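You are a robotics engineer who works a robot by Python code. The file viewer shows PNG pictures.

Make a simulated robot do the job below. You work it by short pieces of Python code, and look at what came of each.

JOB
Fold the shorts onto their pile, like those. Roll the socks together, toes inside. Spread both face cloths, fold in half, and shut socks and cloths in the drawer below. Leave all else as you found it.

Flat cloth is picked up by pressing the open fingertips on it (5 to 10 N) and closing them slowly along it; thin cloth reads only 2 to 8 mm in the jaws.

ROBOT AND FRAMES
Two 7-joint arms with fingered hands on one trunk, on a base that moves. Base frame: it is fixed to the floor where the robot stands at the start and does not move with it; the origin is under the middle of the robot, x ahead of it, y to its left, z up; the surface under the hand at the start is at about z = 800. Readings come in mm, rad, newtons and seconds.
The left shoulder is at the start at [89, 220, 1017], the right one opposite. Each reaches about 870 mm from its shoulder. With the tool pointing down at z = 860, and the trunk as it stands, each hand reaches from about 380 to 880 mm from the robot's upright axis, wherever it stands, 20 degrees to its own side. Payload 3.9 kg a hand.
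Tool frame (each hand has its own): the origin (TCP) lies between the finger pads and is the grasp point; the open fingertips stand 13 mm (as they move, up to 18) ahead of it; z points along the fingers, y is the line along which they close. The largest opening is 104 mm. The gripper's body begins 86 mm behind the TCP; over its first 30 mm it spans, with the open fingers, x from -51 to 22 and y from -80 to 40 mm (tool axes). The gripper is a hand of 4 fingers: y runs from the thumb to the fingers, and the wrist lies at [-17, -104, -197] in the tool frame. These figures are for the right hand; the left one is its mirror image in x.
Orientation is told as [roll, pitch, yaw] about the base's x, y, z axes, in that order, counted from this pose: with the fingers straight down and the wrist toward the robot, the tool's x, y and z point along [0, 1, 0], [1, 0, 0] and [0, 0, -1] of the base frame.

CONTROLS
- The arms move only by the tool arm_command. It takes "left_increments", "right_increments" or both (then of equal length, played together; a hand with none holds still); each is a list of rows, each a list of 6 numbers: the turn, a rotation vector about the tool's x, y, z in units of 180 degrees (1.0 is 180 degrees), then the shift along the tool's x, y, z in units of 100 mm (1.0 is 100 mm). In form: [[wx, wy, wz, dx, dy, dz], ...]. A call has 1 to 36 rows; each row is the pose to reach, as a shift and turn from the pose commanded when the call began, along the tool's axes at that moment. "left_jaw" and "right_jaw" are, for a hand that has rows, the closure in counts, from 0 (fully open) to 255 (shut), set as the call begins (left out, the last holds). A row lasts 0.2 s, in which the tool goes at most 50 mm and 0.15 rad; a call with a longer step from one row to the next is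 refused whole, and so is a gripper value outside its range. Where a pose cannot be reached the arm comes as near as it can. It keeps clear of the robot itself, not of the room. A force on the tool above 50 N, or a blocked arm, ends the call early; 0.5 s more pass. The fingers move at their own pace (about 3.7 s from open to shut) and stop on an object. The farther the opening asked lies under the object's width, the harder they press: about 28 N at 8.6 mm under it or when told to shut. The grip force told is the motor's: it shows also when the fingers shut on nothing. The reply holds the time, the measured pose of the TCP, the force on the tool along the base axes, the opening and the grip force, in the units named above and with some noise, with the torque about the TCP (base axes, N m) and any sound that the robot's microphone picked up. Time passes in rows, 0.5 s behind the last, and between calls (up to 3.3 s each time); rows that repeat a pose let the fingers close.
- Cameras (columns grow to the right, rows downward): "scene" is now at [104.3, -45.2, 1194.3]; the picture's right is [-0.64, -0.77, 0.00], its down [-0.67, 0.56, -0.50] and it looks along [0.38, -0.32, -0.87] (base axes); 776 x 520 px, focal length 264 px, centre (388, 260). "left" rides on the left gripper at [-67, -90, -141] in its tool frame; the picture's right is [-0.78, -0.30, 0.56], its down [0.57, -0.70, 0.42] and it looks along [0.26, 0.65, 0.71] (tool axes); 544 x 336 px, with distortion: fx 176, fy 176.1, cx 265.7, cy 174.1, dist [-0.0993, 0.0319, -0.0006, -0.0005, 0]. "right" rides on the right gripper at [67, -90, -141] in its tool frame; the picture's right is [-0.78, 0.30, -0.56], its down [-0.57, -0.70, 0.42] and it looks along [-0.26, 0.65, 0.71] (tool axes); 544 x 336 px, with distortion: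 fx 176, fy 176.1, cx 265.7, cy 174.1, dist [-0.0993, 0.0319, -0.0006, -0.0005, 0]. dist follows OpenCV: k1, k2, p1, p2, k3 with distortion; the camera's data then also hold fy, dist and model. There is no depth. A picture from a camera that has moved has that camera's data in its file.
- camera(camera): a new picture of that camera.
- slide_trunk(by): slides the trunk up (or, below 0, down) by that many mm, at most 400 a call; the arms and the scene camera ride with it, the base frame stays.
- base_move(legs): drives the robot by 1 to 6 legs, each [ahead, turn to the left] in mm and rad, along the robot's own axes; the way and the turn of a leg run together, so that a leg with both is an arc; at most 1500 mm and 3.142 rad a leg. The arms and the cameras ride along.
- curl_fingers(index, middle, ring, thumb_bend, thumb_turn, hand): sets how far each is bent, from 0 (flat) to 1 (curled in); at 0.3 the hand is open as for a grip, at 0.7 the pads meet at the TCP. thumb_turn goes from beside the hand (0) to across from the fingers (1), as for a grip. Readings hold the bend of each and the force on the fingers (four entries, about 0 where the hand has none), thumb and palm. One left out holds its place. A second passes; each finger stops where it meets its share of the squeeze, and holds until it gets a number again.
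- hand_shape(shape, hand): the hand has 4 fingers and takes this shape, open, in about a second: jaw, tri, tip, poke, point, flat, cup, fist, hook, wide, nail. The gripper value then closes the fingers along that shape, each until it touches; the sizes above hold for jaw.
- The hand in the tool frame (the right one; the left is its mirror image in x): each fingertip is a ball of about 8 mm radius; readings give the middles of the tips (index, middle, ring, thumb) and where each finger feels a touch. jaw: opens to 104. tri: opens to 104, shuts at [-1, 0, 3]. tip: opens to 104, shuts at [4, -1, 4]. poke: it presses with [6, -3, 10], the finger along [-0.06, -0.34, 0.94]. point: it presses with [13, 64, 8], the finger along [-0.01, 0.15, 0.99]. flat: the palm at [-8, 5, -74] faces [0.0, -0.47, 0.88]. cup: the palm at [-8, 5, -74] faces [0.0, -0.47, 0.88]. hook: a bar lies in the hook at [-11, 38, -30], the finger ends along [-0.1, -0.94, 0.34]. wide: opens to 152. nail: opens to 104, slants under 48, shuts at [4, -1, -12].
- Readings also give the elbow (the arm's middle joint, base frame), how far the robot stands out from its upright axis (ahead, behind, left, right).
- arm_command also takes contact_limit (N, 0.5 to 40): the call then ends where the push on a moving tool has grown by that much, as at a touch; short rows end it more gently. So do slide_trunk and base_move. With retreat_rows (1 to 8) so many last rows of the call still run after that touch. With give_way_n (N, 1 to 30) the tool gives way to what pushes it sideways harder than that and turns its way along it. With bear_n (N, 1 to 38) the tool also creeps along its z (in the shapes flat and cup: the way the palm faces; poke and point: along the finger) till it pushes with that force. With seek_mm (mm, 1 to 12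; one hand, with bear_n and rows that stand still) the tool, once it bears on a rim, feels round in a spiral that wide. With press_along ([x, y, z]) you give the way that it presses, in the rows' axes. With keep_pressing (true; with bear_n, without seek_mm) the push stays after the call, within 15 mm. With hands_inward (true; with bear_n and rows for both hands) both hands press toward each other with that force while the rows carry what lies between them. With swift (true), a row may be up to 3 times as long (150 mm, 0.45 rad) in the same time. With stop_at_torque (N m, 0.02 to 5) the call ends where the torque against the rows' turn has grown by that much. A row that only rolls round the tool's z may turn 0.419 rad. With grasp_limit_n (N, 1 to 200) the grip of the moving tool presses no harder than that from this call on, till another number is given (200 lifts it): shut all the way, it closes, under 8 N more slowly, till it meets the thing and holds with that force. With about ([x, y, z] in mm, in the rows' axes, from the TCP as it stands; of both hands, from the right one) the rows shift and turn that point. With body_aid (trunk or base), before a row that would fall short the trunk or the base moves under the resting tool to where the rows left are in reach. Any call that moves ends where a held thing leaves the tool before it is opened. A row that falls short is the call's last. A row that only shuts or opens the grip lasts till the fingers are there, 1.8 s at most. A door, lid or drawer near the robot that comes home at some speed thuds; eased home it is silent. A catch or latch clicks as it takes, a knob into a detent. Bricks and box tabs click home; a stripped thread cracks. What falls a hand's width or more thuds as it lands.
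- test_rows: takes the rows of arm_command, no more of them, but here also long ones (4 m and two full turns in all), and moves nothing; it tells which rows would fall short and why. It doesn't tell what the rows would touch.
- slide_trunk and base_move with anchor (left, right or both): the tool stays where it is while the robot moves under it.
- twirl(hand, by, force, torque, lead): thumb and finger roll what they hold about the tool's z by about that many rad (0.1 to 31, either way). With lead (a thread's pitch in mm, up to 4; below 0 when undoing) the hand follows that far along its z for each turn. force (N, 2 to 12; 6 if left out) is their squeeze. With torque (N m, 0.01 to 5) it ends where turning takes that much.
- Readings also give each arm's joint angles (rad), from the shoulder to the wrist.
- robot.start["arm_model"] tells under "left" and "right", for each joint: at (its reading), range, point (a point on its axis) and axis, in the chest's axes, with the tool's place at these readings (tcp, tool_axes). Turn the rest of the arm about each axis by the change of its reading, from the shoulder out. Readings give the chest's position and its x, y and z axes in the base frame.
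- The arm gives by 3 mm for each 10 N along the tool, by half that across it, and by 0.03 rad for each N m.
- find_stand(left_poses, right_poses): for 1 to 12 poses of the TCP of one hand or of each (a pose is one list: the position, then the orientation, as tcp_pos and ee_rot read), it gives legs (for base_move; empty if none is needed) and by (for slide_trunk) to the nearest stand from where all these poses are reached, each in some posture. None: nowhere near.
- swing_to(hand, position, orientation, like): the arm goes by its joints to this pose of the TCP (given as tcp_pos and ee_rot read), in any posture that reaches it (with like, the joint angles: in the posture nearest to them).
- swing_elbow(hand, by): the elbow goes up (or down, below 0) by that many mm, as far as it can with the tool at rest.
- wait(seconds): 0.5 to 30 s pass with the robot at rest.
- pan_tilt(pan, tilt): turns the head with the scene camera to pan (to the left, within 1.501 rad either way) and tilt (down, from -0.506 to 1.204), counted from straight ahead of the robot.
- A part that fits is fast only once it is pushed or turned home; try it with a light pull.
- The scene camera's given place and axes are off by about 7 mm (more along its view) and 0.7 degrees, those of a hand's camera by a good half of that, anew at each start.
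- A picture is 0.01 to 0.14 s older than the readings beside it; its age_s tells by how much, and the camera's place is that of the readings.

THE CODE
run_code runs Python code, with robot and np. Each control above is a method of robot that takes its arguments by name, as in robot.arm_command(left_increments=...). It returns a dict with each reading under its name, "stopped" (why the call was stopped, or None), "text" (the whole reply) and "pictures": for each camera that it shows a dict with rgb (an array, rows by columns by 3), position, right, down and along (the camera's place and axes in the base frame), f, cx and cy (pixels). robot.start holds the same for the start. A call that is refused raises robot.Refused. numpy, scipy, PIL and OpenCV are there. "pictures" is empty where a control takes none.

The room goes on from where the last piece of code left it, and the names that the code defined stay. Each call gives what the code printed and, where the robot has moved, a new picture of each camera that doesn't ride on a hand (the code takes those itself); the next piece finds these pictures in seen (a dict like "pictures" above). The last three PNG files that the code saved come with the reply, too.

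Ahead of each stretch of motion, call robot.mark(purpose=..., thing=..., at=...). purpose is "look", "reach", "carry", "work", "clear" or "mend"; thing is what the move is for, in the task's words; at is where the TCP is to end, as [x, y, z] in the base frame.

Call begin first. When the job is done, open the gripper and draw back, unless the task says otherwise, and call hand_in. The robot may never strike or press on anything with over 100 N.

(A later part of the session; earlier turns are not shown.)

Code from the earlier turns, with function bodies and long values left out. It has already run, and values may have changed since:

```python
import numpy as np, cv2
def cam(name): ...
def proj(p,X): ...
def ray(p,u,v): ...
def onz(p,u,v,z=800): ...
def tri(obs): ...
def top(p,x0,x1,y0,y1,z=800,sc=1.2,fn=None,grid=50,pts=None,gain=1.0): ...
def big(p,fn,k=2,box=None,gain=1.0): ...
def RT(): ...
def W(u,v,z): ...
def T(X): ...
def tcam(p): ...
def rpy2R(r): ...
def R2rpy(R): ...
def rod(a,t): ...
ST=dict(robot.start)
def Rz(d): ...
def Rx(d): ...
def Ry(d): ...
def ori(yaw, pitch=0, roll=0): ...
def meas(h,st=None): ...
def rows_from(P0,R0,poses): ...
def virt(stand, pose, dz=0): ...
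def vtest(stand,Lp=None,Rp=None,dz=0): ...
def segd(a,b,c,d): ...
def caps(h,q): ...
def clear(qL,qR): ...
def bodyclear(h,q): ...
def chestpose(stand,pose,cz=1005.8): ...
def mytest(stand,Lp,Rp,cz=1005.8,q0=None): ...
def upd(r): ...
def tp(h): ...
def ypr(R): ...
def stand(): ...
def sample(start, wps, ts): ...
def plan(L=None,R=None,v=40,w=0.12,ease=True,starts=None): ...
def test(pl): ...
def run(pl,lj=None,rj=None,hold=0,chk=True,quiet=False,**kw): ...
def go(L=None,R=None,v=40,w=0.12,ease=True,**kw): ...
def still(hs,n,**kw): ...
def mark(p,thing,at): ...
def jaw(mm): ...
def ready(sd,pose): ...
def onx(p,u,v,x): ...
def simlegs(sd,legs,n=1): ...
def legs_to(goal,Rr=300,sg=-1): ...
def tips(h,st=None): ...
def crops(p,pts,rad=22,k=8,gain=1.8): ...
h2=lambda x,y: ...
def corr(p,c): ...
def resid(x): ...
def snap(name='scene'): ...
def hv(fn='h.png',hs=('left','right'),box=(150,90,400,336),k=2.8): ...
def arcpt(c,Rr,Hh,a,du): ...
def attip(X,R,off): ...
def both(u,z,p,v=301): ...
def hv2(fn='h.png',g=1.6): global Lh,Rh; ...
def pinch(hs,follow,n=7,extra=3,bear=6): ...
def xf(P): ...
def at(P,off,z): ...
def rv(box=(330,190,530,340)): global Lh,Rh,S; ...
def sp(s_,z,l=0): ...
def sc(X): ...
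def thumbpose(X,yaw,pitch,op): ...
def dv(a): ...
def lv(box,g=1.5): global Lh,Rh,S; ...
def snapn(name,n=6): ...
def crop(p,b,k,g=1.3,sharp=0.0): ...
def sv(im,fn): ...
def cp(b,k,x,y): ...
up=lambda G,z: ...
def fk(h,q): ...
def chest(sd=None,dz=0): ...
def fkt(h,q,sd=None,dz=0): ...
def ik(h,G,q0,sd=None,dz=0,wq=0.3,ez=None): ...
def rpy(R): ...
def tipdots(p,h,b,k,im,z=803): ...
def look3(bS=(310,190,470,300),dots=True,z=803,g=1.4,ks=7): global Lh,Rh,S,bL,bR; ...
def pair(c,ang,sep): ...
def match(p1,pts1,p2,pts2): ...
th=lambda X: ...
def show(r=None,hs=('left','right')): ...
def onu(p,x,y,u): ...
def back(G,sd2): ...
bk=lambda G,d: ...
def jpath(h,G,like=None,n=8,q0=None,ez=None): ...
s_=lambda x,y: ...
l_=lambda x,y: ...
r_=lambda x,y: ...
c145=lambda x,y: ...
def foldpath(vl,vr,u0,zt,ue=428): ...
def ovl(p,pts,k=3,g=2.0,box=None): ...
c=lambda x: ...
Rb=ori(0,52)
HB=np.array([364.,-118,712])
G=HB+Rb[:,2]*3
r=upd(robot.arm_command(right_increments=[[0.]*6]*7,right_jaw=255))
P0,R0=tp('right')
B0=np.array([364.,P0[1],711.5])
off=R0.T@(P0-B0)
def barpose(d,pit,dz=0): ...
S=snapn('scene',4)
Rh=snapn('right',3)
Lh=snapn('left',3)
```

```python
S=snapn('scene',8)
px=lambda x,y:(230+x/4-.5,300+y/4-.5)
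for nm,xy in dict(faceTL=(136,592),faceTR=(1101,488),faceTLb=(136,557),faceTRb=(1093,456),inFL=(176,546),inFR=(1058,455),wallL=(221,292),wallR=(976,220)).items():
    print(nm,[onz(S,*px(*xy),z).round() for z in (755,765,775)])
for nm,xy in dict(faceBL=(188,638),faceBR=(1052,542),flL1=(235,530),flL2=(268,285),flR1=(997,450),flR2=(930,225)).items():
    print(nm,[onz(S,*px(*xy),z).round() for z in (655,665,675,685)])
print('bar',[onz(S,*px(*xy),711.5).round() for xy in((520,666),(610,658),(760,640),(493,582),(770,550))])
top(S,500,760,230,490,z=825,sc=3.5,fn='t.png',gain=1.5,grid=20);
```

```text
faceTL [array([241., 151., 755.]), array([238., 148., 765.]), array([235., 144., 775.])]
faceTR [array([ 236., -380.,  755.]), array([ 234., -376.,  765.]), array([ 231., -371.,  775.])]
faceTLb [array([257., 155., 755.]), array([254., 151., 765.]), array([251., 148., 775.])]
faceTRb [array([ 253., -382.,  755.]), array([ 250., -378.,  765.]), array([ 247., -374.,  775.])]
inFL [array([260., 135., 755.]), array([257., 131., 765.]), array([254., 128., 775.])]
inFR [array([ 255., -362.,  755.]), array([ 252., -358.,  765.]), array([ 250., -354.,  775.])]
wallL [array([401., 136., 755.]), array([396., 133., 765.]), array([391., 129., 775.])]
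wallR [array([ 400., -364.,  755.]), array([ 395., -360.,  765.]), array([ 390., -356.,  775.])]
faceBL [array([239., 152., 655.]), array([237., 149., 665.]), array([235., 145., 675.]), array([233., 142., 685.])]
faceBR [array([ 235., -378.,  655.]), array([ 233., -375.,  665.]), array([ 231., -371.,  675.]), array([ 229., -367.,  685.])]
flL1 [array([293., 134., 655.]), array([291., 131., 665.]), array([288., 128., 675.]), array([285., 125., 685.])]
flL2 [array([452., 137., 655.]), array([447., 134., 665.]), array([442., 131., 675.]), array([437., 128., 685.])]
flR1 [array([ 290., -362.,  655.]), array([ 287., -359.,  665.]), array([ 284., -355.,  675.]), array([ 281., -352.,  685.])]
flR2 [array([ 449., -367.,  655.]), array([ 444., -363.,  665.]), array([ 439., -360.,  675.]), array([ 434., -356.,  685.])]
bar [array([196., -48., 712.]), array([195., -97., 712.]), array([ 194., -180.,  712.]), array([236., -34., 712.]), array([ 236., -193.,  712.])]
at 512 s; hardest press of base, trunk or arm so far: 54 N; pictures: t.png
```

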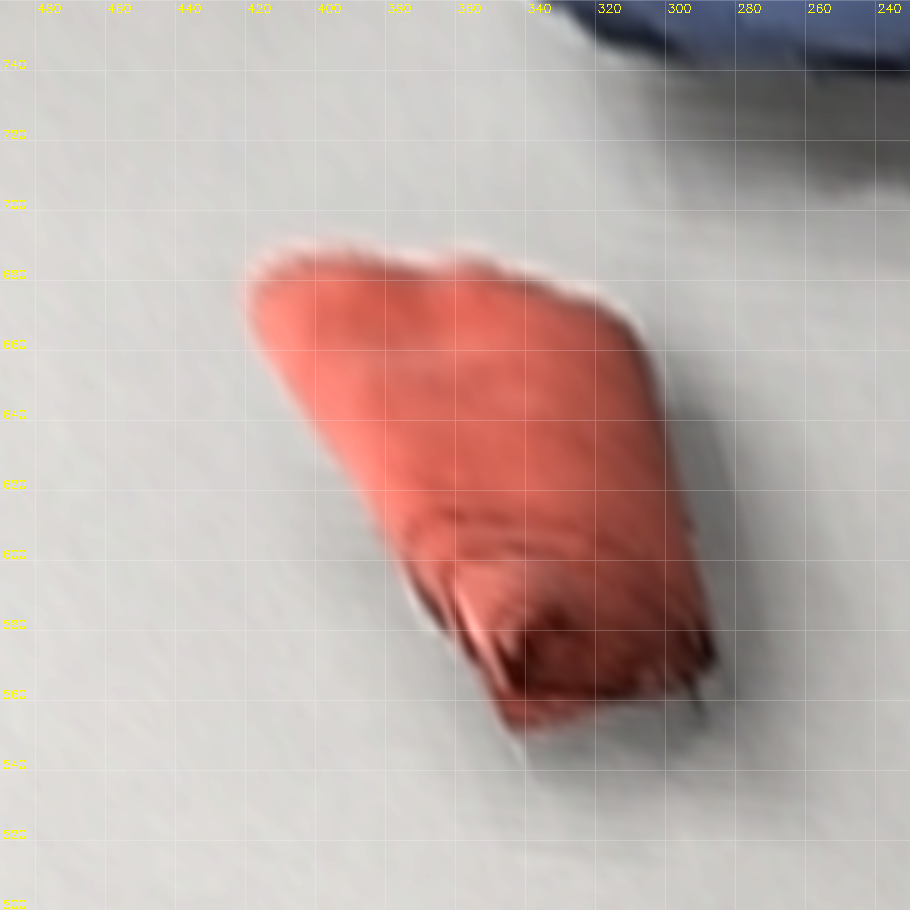

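```python
SK=np.array([613.,339,820])
for yw,pt,rl in ((-70,0,0),(-70,0,10),(-62,0,10),(-60,0,0),(-55,0,8),(-70,0,18),(-62,-6,10)):
    R=ori(yw,pt,rl)
    wp=[((430,215,900),ori(-22,28,rl*.3)),((570,325,905),ori(yw+8,pt+4,rl)),(SK+[0,0,50],R),(SK,R)]
    q=np.array(ST['left_joint angles'])
    for G in wp: q,e,pts,m=ik('left',(np.array(G[0],float),G[1]),q)
    print(yw,pt,rl,R[:,2].round(2),np.round(q,2).tolist(),round(e,1),pts[3].round(),round(m,2),test(plan(L=wp))[:230])
```

```text
-70 0 0 [ 0.  0. -1.] [1.14, 0.76, -2.57, 0.28, 0.57, 1.21, 1.08] 43.6 [ 243.  280. 1136.] 0.0 left hand would fall short: row 12, 13, 14, 15 (row 12: joint 4 at its end (1 is at the shoulder); short by 5.0 mm and 0.017 rad; no clear posture reaches the last pose from here; it does with the base 100.0 mm ahead and 0.0 to th
-70 0 10 [ 0.2  0.1 -1. ] [1.12, 0.76, -2.57, 0.29, 0.64, 1.12, 0.94] 17.3 [ 241.  280. 1132.] 0.0 left hand would fall short: row 13, 14, 15 (row 13: joint 4 at its end (1 is at the shoulder); short by 14.0 mm and 0.035 rad; the last pose is in reach with the trunk moved by -100.0 mm; with body_aid the robot looks for a place 
-62 0 10 [ 0.1  0.1 -1. ] [1.12, 0.76, -2.57, 0.3, 0.67, 1.05, 1.04] 5.9 [ 241.  279. 1131.] 0.0 left hand would fall short: row 13, 14 (row 13: joint 4 at its end (1 is at the shoulder); short by 20.0 mm and 0.0 rad; the last pose is in reach with the trunk moved by -50.0 mm; with body_aid the robot looks for a place from wh
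-60 0 0 [ 0.  0. -1.] [1.13, 0.76, -2.57, 0.29, 0.61, 1.13, 1.2] 29.7 [ 242.  280. 1134.] 0.0 left hand would fall short: row 12, 13, 14 (row 12: joint 4 at its end (1 is at the shoulder); short by 28.0 mm and 0.07 rad; the last pose is in reach with the trunk moved by -150.0 mm; with body_aid the robot looks for a place f
-55 0 8 [ 0.1  0.1 -1. ] [1.12, 0.75, -2.57, 0.3, 0.67, 1.01, 1.16] 1.2 [ 242.  279. 1131.] 0.0 left hand would fall short: row 13 (row 13: joint 4 at its end (1 is at the shoulder); short by 20.0 mm and 0.0 rad; another posture of the arm reaches the last pose; with body_aid the robot looks for a place from which the rows a
-70 0 18 [ 0.3  0.1 -0.9] [1.03, 0.78, -2.08, 0.24, 0.24, 1.05, 0.88] 0.0 [ 234.  281. 1117.] 0.2 left hand would fall short: row 15 (row 15: joint 4 at its end (1 is at the shoulder); short by 10.0 mm and 0.0 rad; another posture of the arm reaches the last pose; with body_aid the robot looks for a place from which the rows a
-62 -6 10 [ 0.1  0.2 -1. ] [1.14, 0.74, -2.57, 0.27, 0.53, 1.02, 1.12] 4.1 [ 246.  274. 1134.] 0.0 left hand would fall short: row 13, 14 (row 13: joint 4 at its end (1 is at the shoulder); short by 11.0 mm and 0.0 rad; another posture of the arm reaches the last pose; with body_aid the robot looks for a place from which the ro
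at 512 s; hardest press of base, trunk or arm so far: 54 N; pictures: scene
```

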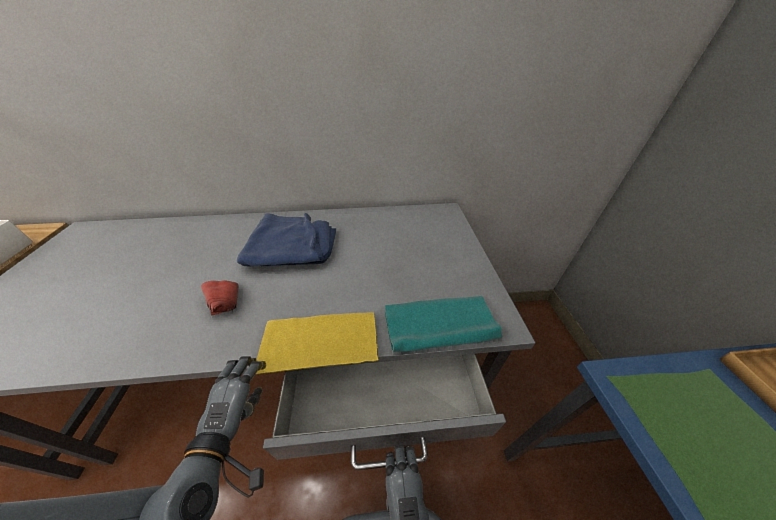

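```python
for dz in (-100,-140,-180):
  for yw,pt,rl in ((-68,0,8),(-62,0,8),(-62,0,12)):
    R=ori(yw,pt,rl)
    wp=[((430,215,900),ori(-22,28,rl*.3)),((570,325,905),ori(yw+8,pt+4,rl)),(SK+[0,0,50],R),(SK,R)]
    q=np.array(ST['left_joint angles'])
    for G in wp: q,e,pts,m=ik('left',(np.array(G[0],float),G[1]),q,dz=dz)
    print(dz,yw,pt,rl,np.round(q,2).tolist(),round(e,1),pts[3].round(),round(m,2),vtest(stand(),Lp=plan(L=wp)['left'],dz=dz)['text'][:100].replace('\n',' '))
  q,e,pts,m=ik('right',tp('right'),ST['right_joint angles'],dz=dz);print(' right',np.round(q,2).tolist(),round(e,1),pts[3].round(),round(m,2))
```

```text
-100 -68 0 8 [1.26, 0.84, -2.51, 0.27, 0.47, 1.28, 1.12] 0.0 [ 251.  287. 1075.] 0.05 every row is in reach left fingertips at the last pose, as now bent (base frame): [[684.0, 85.0, 916
-100 -62 0 8 [1.22, 0.99, -1.93, 0.47, -0.12, 1.1, 1.29] 0.0 [ 236.  312. 1093.] 0.44 every row is in reach left fingertips at the last pose, as now bent (base frame): [[687.0, 84.0, 916
-100 -62 0 12 [1.21, 1.09, -1.81, 0.65, -0.24, 0.97, 1.28] 0.0 [ 219.  333. 1105.] 0.62 every row is in reach left fingertips at the last pose, as now bent (base frame): [[687.0, 84.0, 915
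 right [-0.03, 0.65, -1.6, 1.87, -1.42, -1.53, 1.92] 0.0 [ -13. -465.  872.] 0.48
-140 -68 0 8 [1.33, 0.97, -2.18, 0.42, 0.08, 1.25, 1.2] 0.0 [ 245.  304. 1070.] 0.38 every row is in reach left fingertips at the last pose, as now bent (base frame): [[684.0, 85.0, 956
-140 -62 0 8 [1.38, 1.07, -2.14, 0.61, 0.01, 1.09, 1.29] 0.0 [ 232.  321. 1093.] 0.42 every row is in reach left fingertips at the last pose, as now bent (base frame): [[687.0, 84.0, 956
-140 -62 0 12 [1.4, 1.15, -2.08, 0.77, -0.06, 0.96, 1.27] 0.0 [ 218.  335. 1106.] 0.48 every row is in reach left fingertips at the last pose, as now bent (base frame): [[687.0, 84.0, 955
 right [-0.03, 0.68, -1.6, 2.01, -1.42, -1.55, 1.82] 0.0 [ -13. -472.  837.] 0.46
-180 -68 0 8 [1.37, 1.03, -2.03, 0.45, -0.11, 1.28, 1.28] 0.0 [ 240.  311. 1050.] 0.42 every row is in reach left fingertips at the last pose, as now bent (base frame): [[684.0, 85.0, 996
-180 -62 0 8 [1.41, 1.12, -2.01, 0.63, -0.16, 1.14, 1.38] 0.0 [ 226.  327. 1067.] 0.56 every row is in reach left fingertips at the last pose, as now bent (base frame): [[687.0, 84.0, 996
-180 -62 0 12 [1.39, 1.2, -1.9, 0.76, -0.27, 1.02, 1.38] 0.0 [ 210.  342. 1074.] 0.66 every row is in reach left fingertips at the last pose, as now bent (base frame): [[687.0, 84.0, 995
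 right [-0.03, 0.7, -1.6, 2.13, -1.43, -1.57, 1.71] 0.0 [ -14. -476.  799.] 0.38
at 512 s; hardest press of base, trunk or arm so far: 54 N; pictures: scene
```

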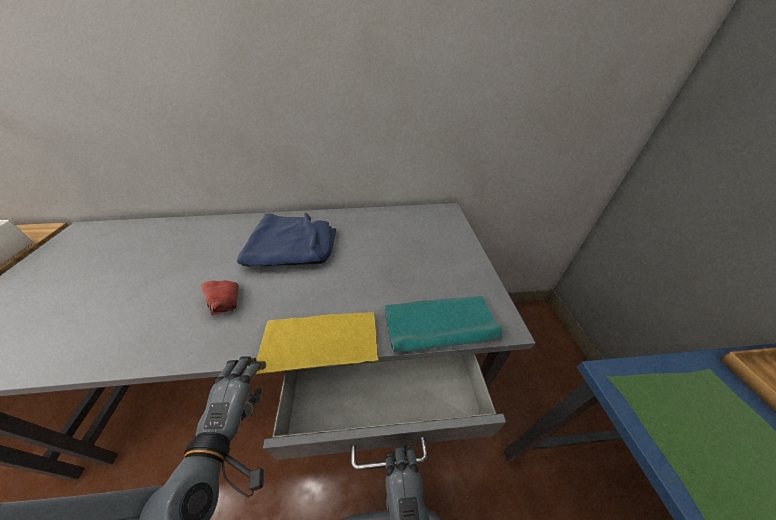

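```python
A=lambda *a:np.array(a,float)
sd=stand();sb=(sd[0]-115,sd[1],sd[2])
tx=lambda r:' '.join(l for l in r['text'].split('\n') if 'fingertips at the last' not in l)[:330]
print('right stays',tx(vtest(sd,Rp=[tp('right')],dz=-120)))
print('pull',tx(vtest(sb,Rp=[barpose(285,42),barpose(310,38),barpose(340,32),barpose(360,25)],dz=-120)))
sock=[(A(400,200,900),ori(-45,5,5)),(A(260,80,830),ori(-55,0,3)),(A(250,55,740),ori(-60,0,0)),(A(250,40,690),ori(-60,0,0))]
print('sock',tx(vtest(sb,Lp=sock,dz=-120)))
for dz in (-120,-60,0):
    Lp=[(A(385,160,805),ori(-4,55)),(A(400,120,900),ori(-4,30)),(A(380,0,960),ori(-4,15)),(A(360,-70,900),ori(-4,10)),(A(365,-70,820),ori(-4,10)),(A(280,-70,770),ori(-4,10)),(A(200,-70,690),ori(-4,15))]
    Rp=[(P-[0,231,0],Rz(8)@R) for P,R in Lp]
    print(dz,'yellow',tx(vtest(sb,Lp=Lp,Rp=Rp,dz=dz)))
    Lp=[(A(420,-170,814),ori(-4,25)),(A(420,-150,900),ori(-4,20))]+Lp[3:]
    Rp=[(P-[0,231,0],Rz(8)@R) for P,R in Lp]
    print(dz,'green',tx(vtest(sb,Lp=Lp,Rp=Rp,dz=dz)))
```

```text
right stays every row is in reach
pull every row is in reach
sock every row is in reach
-120 yellow every row is in reach
-120 green every row is in reach
-60 yellow every row is in reach
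-60 green every row is in reach
0 yellow every row is in reach
0 green every row is in reach
at 512 s; hardest press of base, trunk or arm so far: 54 N; pictures: scene
```

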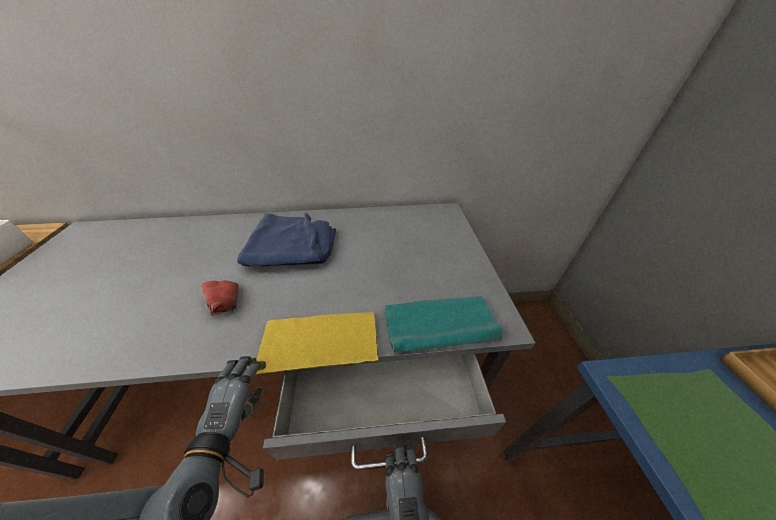

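```python
RS=ori(-63,0,9)
mark('reach','socks',SK)
wp=[(A(400,200,925),ori(-18,32,2)),(A(565,322,1025),ori(-55,5,9))]
go(L=wp,v=42,w=0.13,lj=0)
r=upd(robot.slide_trunk(by=-120,anchor='right'));show(r)
Lh=snapn('left',5);S=snapn('scene',3)
sv(ovl(Lh,[],2,1.6),'h.png')
top(Lh,500,760,230,490,z=822,sc=3.5,fn='t.png',gain=1.5,grid=20);
```

```text
t 515.7 stopped: None | left joints allow a turn about the tool's z of: [0.873, -0.698] hardest press of base, trunk or arm so far: 54 N stops so far: 1
  left [ 565.4  321.1 1024.8] ypr [-55.4   5.2   9.2] F [-0.4  0.2  0.3] open 102.7 grip 0.1 ff [0.0, 0.0, 0.0, 0.0, 0.1, 0.1]
  elbows [ 145.  380. 1169.] [ -11. -432.  954.] chest z 1219.1
t 517.9 stopped: None | hardest press of base, trunk or arm so far: 54 N stops so far: 1
  left [565.7 321.1 906.3] ypr [-55.3   5.2   9.3] F [-0.1 -0.  -0.1] open 102.7 grip 0.0 ff [0.0, 0.0, 0.0, 0.1, 0.0, 0.0]
  right [ 197.2 -117.2  708.1] ypr [-0.  42.2  0.3] F [ 2.6 -0.5  1.5] open 0.0 grip 28.1 ff [16.4, 4.7, 3.6, 0.1, 26.7, 0.0]
  elbows [ 145.  380. 1048.] [ -13. -470.  855.] chest z 1100.4
at 518 s; hardest press of base, trunk or arm so far: 54 N; pictures: scene, h.png, t.png
```

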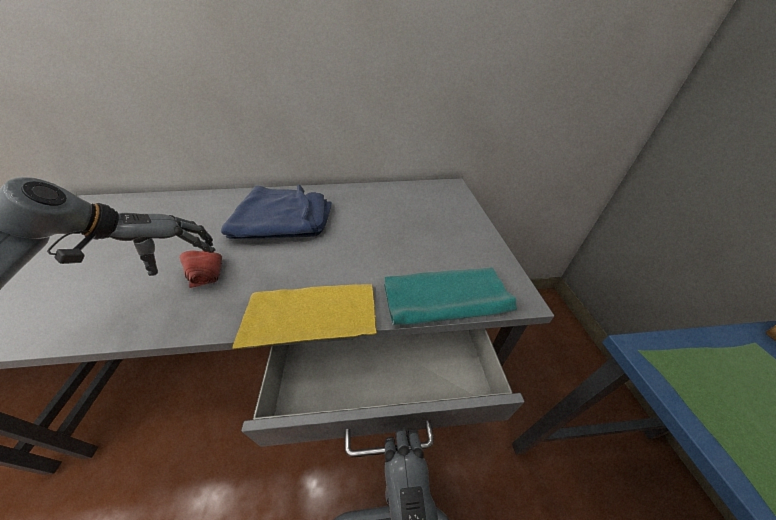

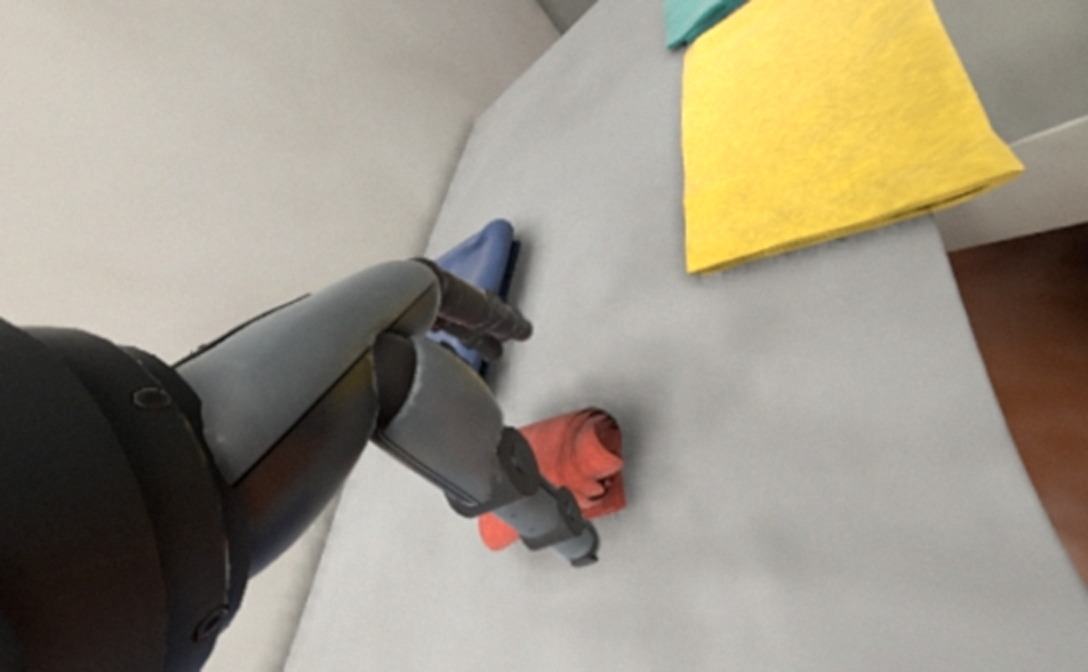

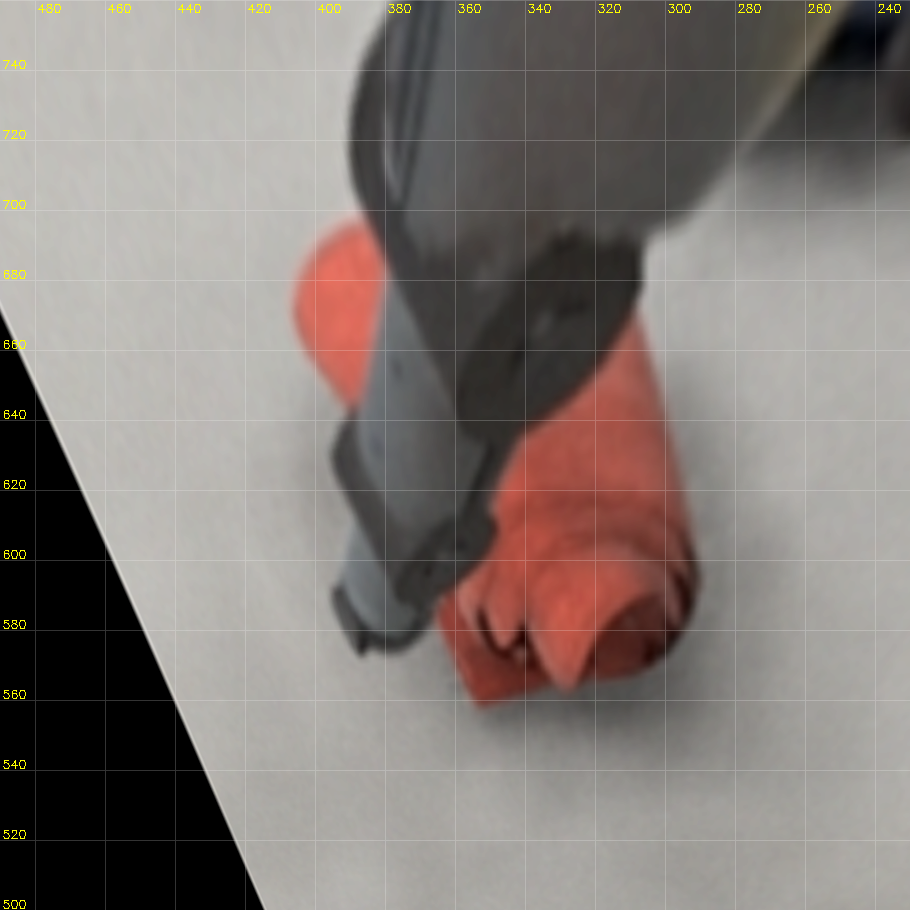

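```python
for yw,rl in((-66,9),(-64,10),(-62,10),(-64,13)):
    RS=ori(yw,0,rl);SK=A(623,337,819)
    wp=[(SK+[-8,-2,52],RS),(SK,RS)]
    q=np.array(ST['left_joint angles'])
    for G in wp: q,e,pts,m=ik('left',G,q)
    print(yw,rl,np.round(q,2).tolist(),round(e,1),pts[3].round(),test(plan(L=wp,v=22))[:200])
```

```text
-66 9 [1.23, 0.85, -2.18, 0.21, 0.14, 1.27, 1.21] 0.1 [ 252.  284. 1054.] every row is in reach
-64 10 [1.06, 0.82, -0.65, 0.21, -1.33, 1.31, 1.34] 0.0 [ 250.  285. 1048.] every row is in reach
-62 10 [1.02, 0.86, -0.64, 0.3, -1.33, 1.28, 1.41] 0.0 [ 241.  295. 1043.] every row is in reach
-64 13 [0.96, 0.89, -0.62, 0.41, -1.32, 1.24, 1.4] 0.0 [ 229.  308. 1035.] every row is in reach
at 518 s; hardest press of base, trunk or arm so far: 54 N; pictures: scene
```

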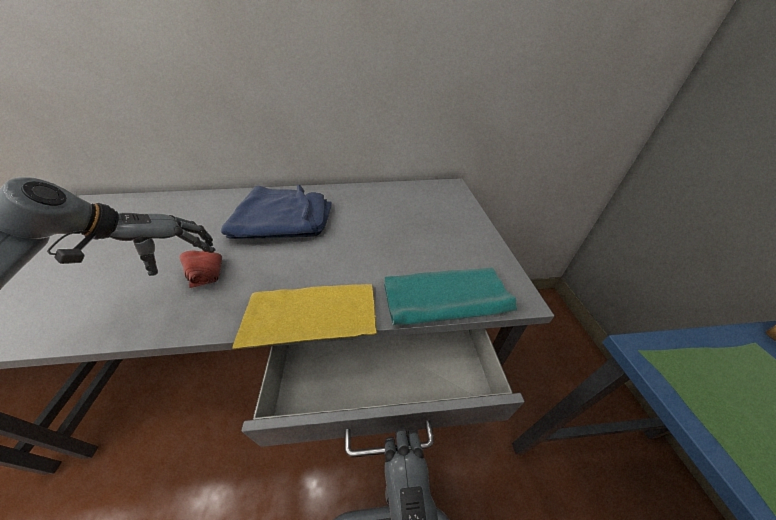

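```python
RS=ori(-63,0,13);SK=A(621,336,819)
go(L=[(SK+[-10,-3,50],RS),(SK,RS)],v=22)
print(tips('left'))
Lh=snapn('left',5);S=snapn('scene',5)
sv(ovl(Lh,[],4,1.6,(170,90,400,300)),'h.png');sv(ovl(S,[],8,1.6,(140,215,260,310)),'t.png')
```

```text
t 519.8 stopped: None | left joints allow a turn about the tool's z of: [0.175, -0.873] hardest press of base, trunk or arm so far: 54 N stops so far: 1
  left [620.3 335.1 817.4] ypr [-63.   -0.1  12.7] F [-0.6  0.4  0.2] open 102.7 grip 0.1 ff [0.0, 0.0, 0.0, 0.0, 0.0, 0.1]
  elbows [ 223.  314. 1032.] [ -13. -470.  856.] chest z 1100.7
[[636.5 279.6 811.5]
 [657.9 286.7 815.6]
 [677.7 297.3 824.4]
 [593.4 388.4 816.7]]
at 520 s; hardest press of base, trunk or arm so far: 54 N; pictures: scene, h.png, t.png
```

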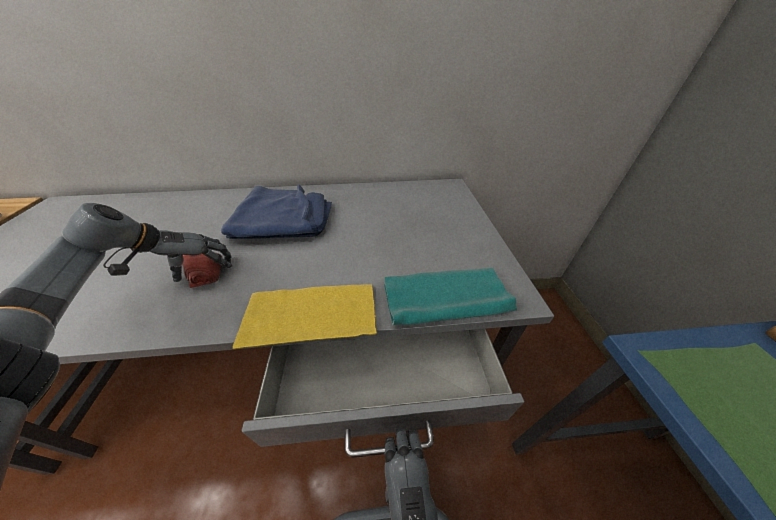

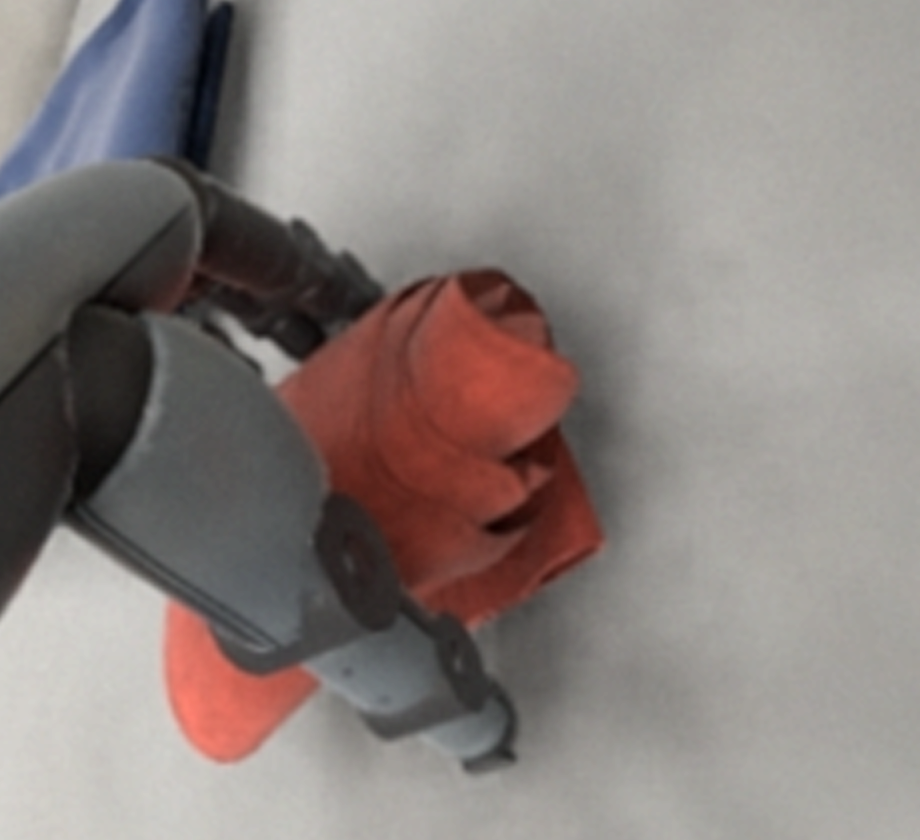

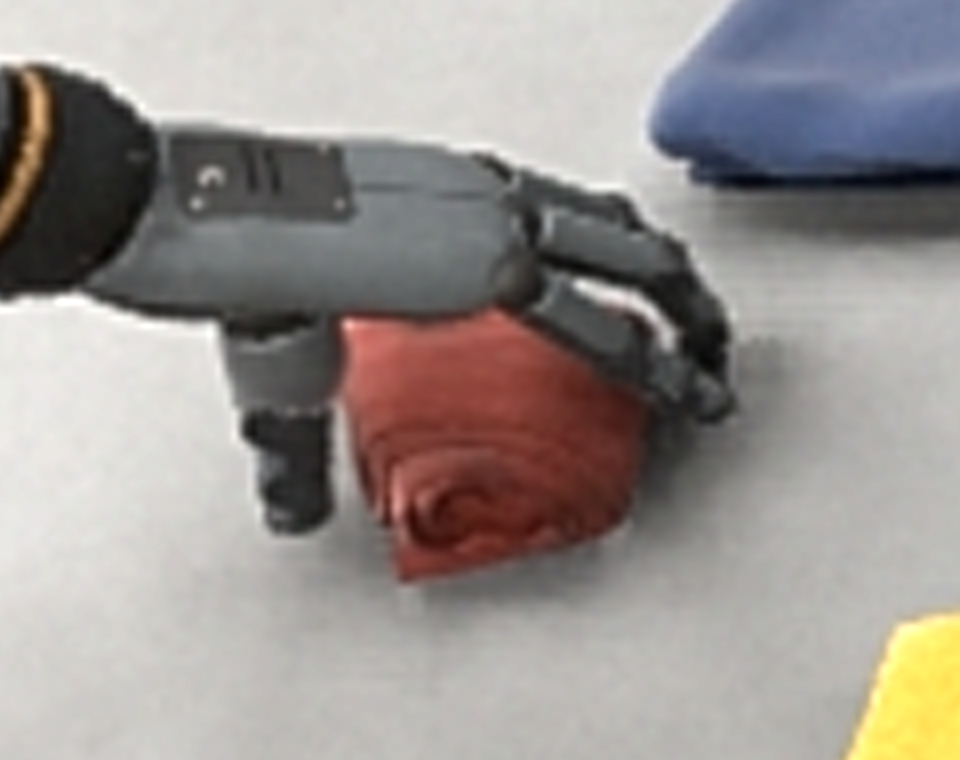

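```python
r=upd(robot.arm_command(left_increments=[[0.]*6]*12,left_jaw=jaw(40)));show(r,('left',))
print(tips('left'))
Lh=snapn('left',5);S=snapn('scene',5)
sv(ovl(Lh,[],4,1.6,(170,90,400,300)),'h.png');sv(ovl(S,[],8,1.6,(140,215,260,310)),'t.png')
```

```text
t 523.5 stopped: None | left joints allow a turn about the tool's z of: [0.175, -0.873] hardest press of base, trunk or arm so far: 54 N stops so far: 1
  left [620.1 335.1 817.6] ypr [-63.   -0.1  12.7] F [-0.4  0.3  0.6] open 23.2 grip 0.3 ff [0.0, 0.0, 0.1, 0.1, 0.0, 0.0]
  elbows [ 223.  314. 1032.] [ -13. -470.  856.] chest z 1100.7
[[621.8 316.3 812.1]
 [639.7 323.1 817.1]
 [652.8 337.5 823.5]
 [611.1 353.6 814.4]]
at 524 s; hardest press of base, trunk or arm so far: 54 N; pictures: scene, h.png, t.png
```

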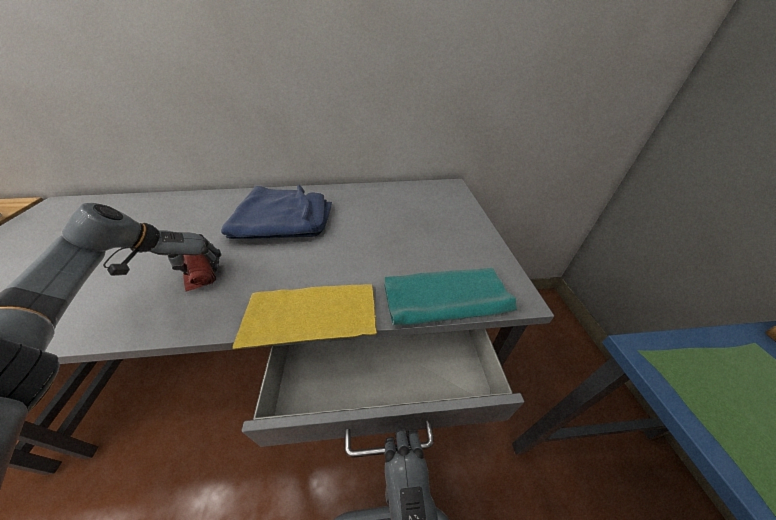

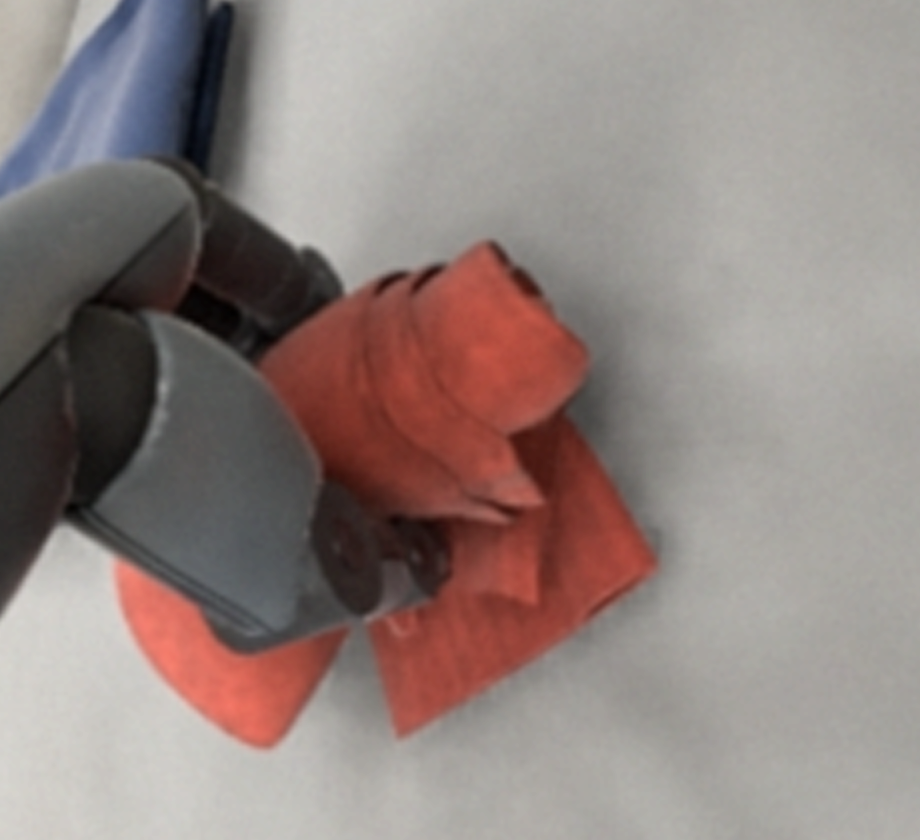

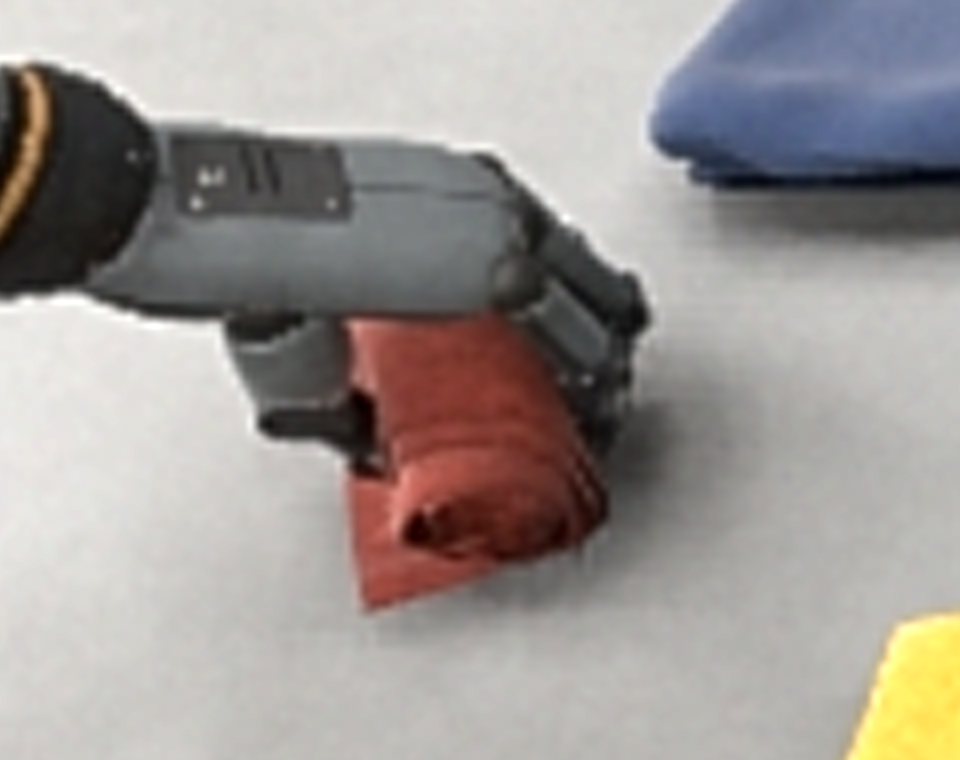

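```python
mark('carry','socks',(250,55,700))
P,R=tp('left')
go(L=[(P+[-6,-3,40],R),(P+[-30,-14,85],ori(-58,0,11))],v=14)
print(tips('left'))
Lh=snapn('left',5);S=snapn('scene',5)
sv(ovl(Lh,[],4,1.6,(170,90,400,300)),'h.png');sv(ovl(S,[],8,1.6,(130,200,250,300)),'t.png')
```

```text
t 525.7 stopped: None | left joints allow a turn about the tool's z of: [0.524, -0.698] hardest press of base, trunk or arm so far: 54 N stops so far: 1
  left [590.1 321.7 902.7] ypr [-57.9   0.1  10.9] F [-0.4  0.4  0. ] open 23.2 grip 0.3 ff [0.0, 0.0, 0.0, 0.1, 0.1, 0.1]
  elbows [ 178.  362. 1058.] [ -13. -470.  856.] chest z 1100.7
[[593.3 302.9 897.5]
 [610.7 311.5 901.9]
 [622.5 327.1 907.6]
 [579.1 341.1 899.3]]
at 527 s; hardest press of base, trunk or arm so far: 54 N; pictures: scene, h.png, t.png
```

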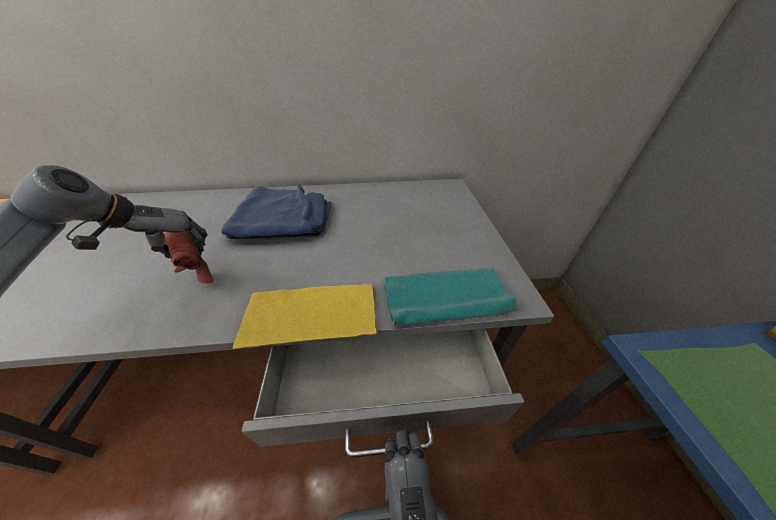

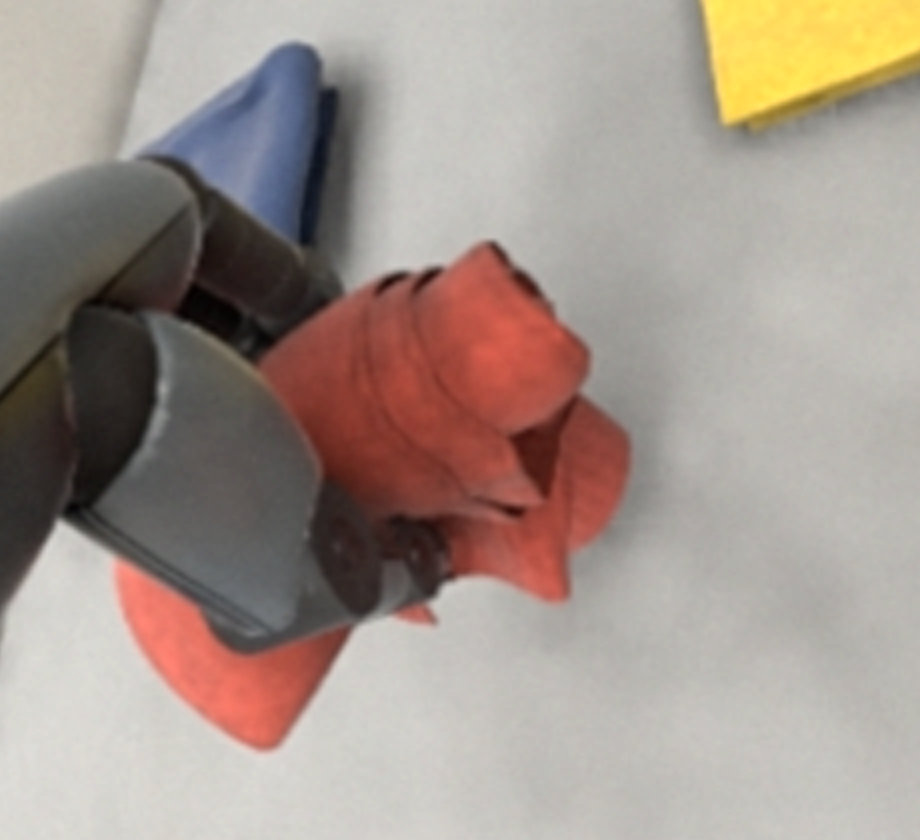

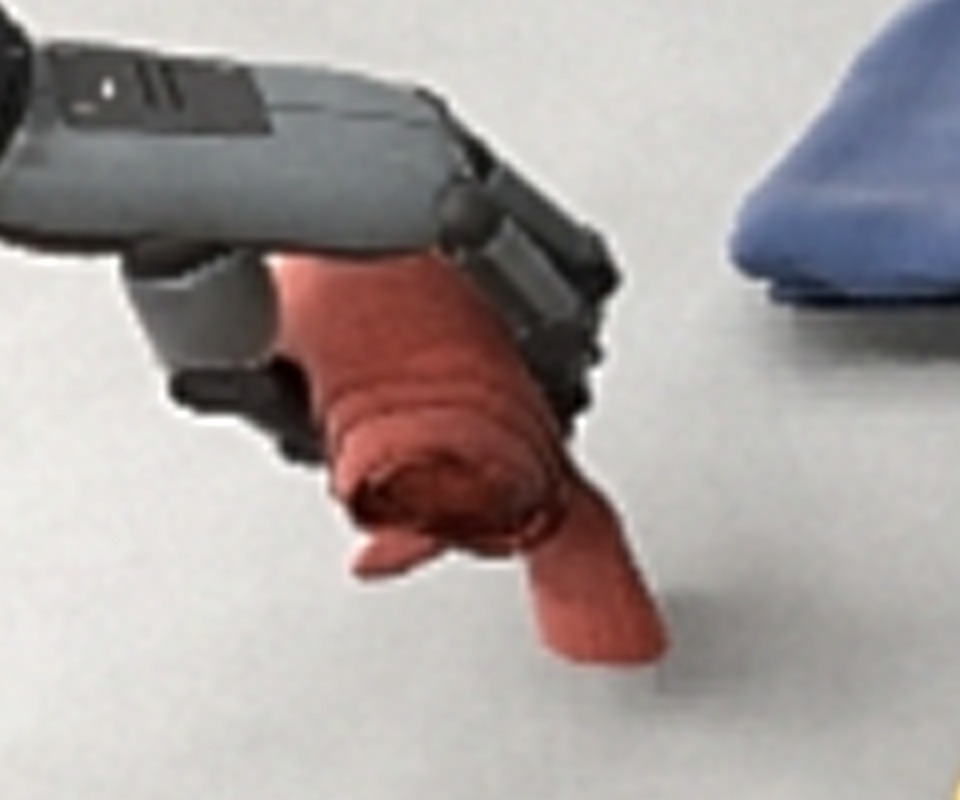

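```python
wp=[(A(490,220,930),ori(-35,3,5)),(A(340,55,915),ori(-12,3,0))]
print(np.round(ST['left_joint angles'],2))
q=np.array(ST['left_joint angles'])
for G in wp:
    q,e,pts,m=ik('left',G,q);print(np.round(q,2).tolist(),round(e,1),pts[3].round())
print(test(plan(L=wp,v=28)))
```

```text
[ 0.8  1.1 -0.6  0.9 -1.3  1.2  1.8]
[0.54, 1.56, -0.52, 1.71, -1.36, 0.88, 2.73] 0.0 [  78.  413. 1114.]
[-0.38, 2.57, 0.12, 2.51, 0.39, -0.35, 2.12] 42.4 [  84.  294. 1323.]
left hand would fall short: row 14, 15 (row 14: joint 4, 5, 7 at its end (1 is at the shoulder); short by 4.0 mm and 0.0 rad; another posture of the arm reaches the last pose; with body_aid the robot looks for a place from which the rows are in reach)
at 527 s; hardest press of base, trunk or arm so far: 54 N; pictures: scene
```

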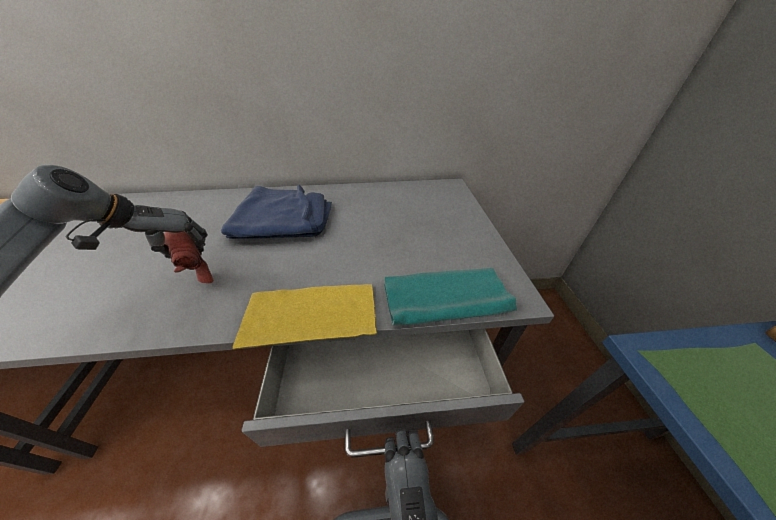

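```python
sd=stand();sb=(sd[0]-115,sd[1],sd[2])
P,R=tp('left')
for dz in (0,110):
  for yw in (-20,-35,-50):
    st=(P+[-115,0,dz],R)
    d=A(np.cos(np.radians(yw)),np.sin(np.radians(yw)),0);E=A(300,48,0)
    wp=[(A(370,190,915),ori(-50,3,5)),(E-d*75+[0,0,870],ori(yw,3)),(E-d*80+[0,0,760],ori(yw,3)),(E-d*40+[0,0,725],ori(yw,3)),(E+[0,0,688],ori(yw,0))]
    pl=plan(L=wp,v=35,starts={'left':st})['left']
    q=np.array(ST['left_joint angles'])
    for G in pl: q,e,pts,m=ik('left',G,q,sd=sb,dz=dz)
    print(dz,yw,len(pl),np.round(q,2).tolist(),round(e,1),pts[3].round(),tx(vtest(sb,Lp=pl,dz=dz)))
```

```text
0 -20 18 [1.55, 1.05, -2.38, 2.02, -0.08, -0.58, 2.15] 0.0 [ 124.  309. 1149.] every row is in reach
0 -35 18 [1.52, 1.1, -2.35, 1.93, -0.28, -0.33, 2.08] 0.0 [ 115.  320. 1146.] every row is in reach
0 -50 17 [0.44, 1.05, -0.82, 1.72, -1.86, 0.7, 2.79] 0.0 [  2. 364. 969.] every row is in reach
110 -20 19 [-0.09, 0.27, -0.17, 1.63, -2.74, 0.87, 2.88] 0.0 [-119.  204.  929.] every row is in reach
110 -35 19 [0.1, 0.61, -0.47, 1.52, -2.34, 0.73, 2.8] 0.0 [-66. 285. 969.] every row is in reach
110 -50 18 [0.37, 0.85, -0.89, 1.41, -1.83, 0.54, 2.53] 0.0 [  -3.  327. 1026.] every row is in reach
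at 527 s; hardest press of base, trunk or arm so far: 54 N; pictures: scene
```

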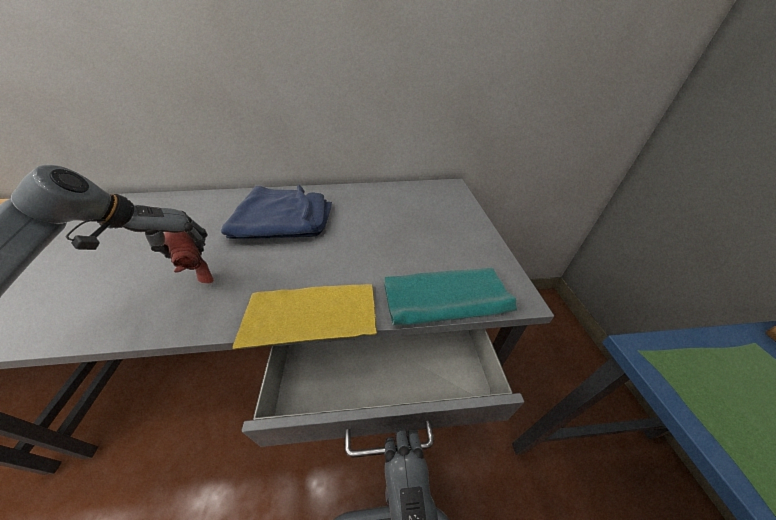

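```python
mark('work','drawer',barpose(285,42)[0])
r=upd(robot.base_move(legs=[[-115,0]],contact_limit=15));show(r);print(stand())
S=snapn('scene',3)
```

```text
t 531.6 stopped: None | hardest press of base, trunk or arm so far: 54 N stops so far: 1
  left [477.4 320.8 902.7] ypr [-58.    0.1  10.9] F [-0.4  0.6 -0.2] open 23.2 grip 0.8 ff [0.1, 0.1, 0.1, 0.0, 0.1, 0.0]
  right [  84.5 -116.5  708. ] ypr [-0.  42.3  0.3] F [3.9 1.8 1.6] open 0.0 grip 27.9 ff [17.0, 4.7, 3.6, 0.0, 26.1, 0.0]
  elbows [  67.  361. 1057.] [-126. -469.  855.] chest z 1100.9
(np.float64(-191.62401724713902), np.float64(-90.88011891535005), 0.15873199601389834)
at 533 s; hardest press of base, trunk or arm so far: 54 N; pictures: scene
```

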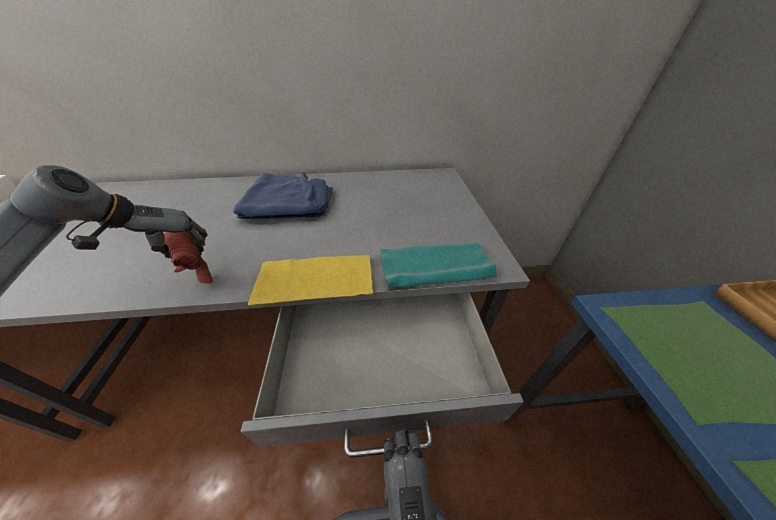

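```python
mark('work','drawer',barpose(343,34)[0])
P,R=tp('right');B0=np.array([364.,P[1],711.5])
r=go(R=[barpose(343,34)],v=6,ease=False,contact_limit=10)
S=snapn('scene',5)
sv(ovl(S,[],3,1.7,(210,230,560,480)),'t.png')
```

```text
t 535.7 stopped: None | right joints allow a turn about the tool's z of: [0.873, -1.571] hardest press of base, trunk or arm so far: 54 N stops so far: 1
  right [  27.  -116.2  705.7] ypr [-0.2 34.3  0.3] F [5.  2.2 1.1] open 0.0 grip 27.1 ff [17.5, 3.0, 3.0, 0.1, 25.3, 0.1]
  elbows [  67.  361. 1057.] [-160. -472.  860.] chest z 1100.7
at 536 s; hardest press of base, trunk or arm so far: 54 N; pictures: scene, t.png
```

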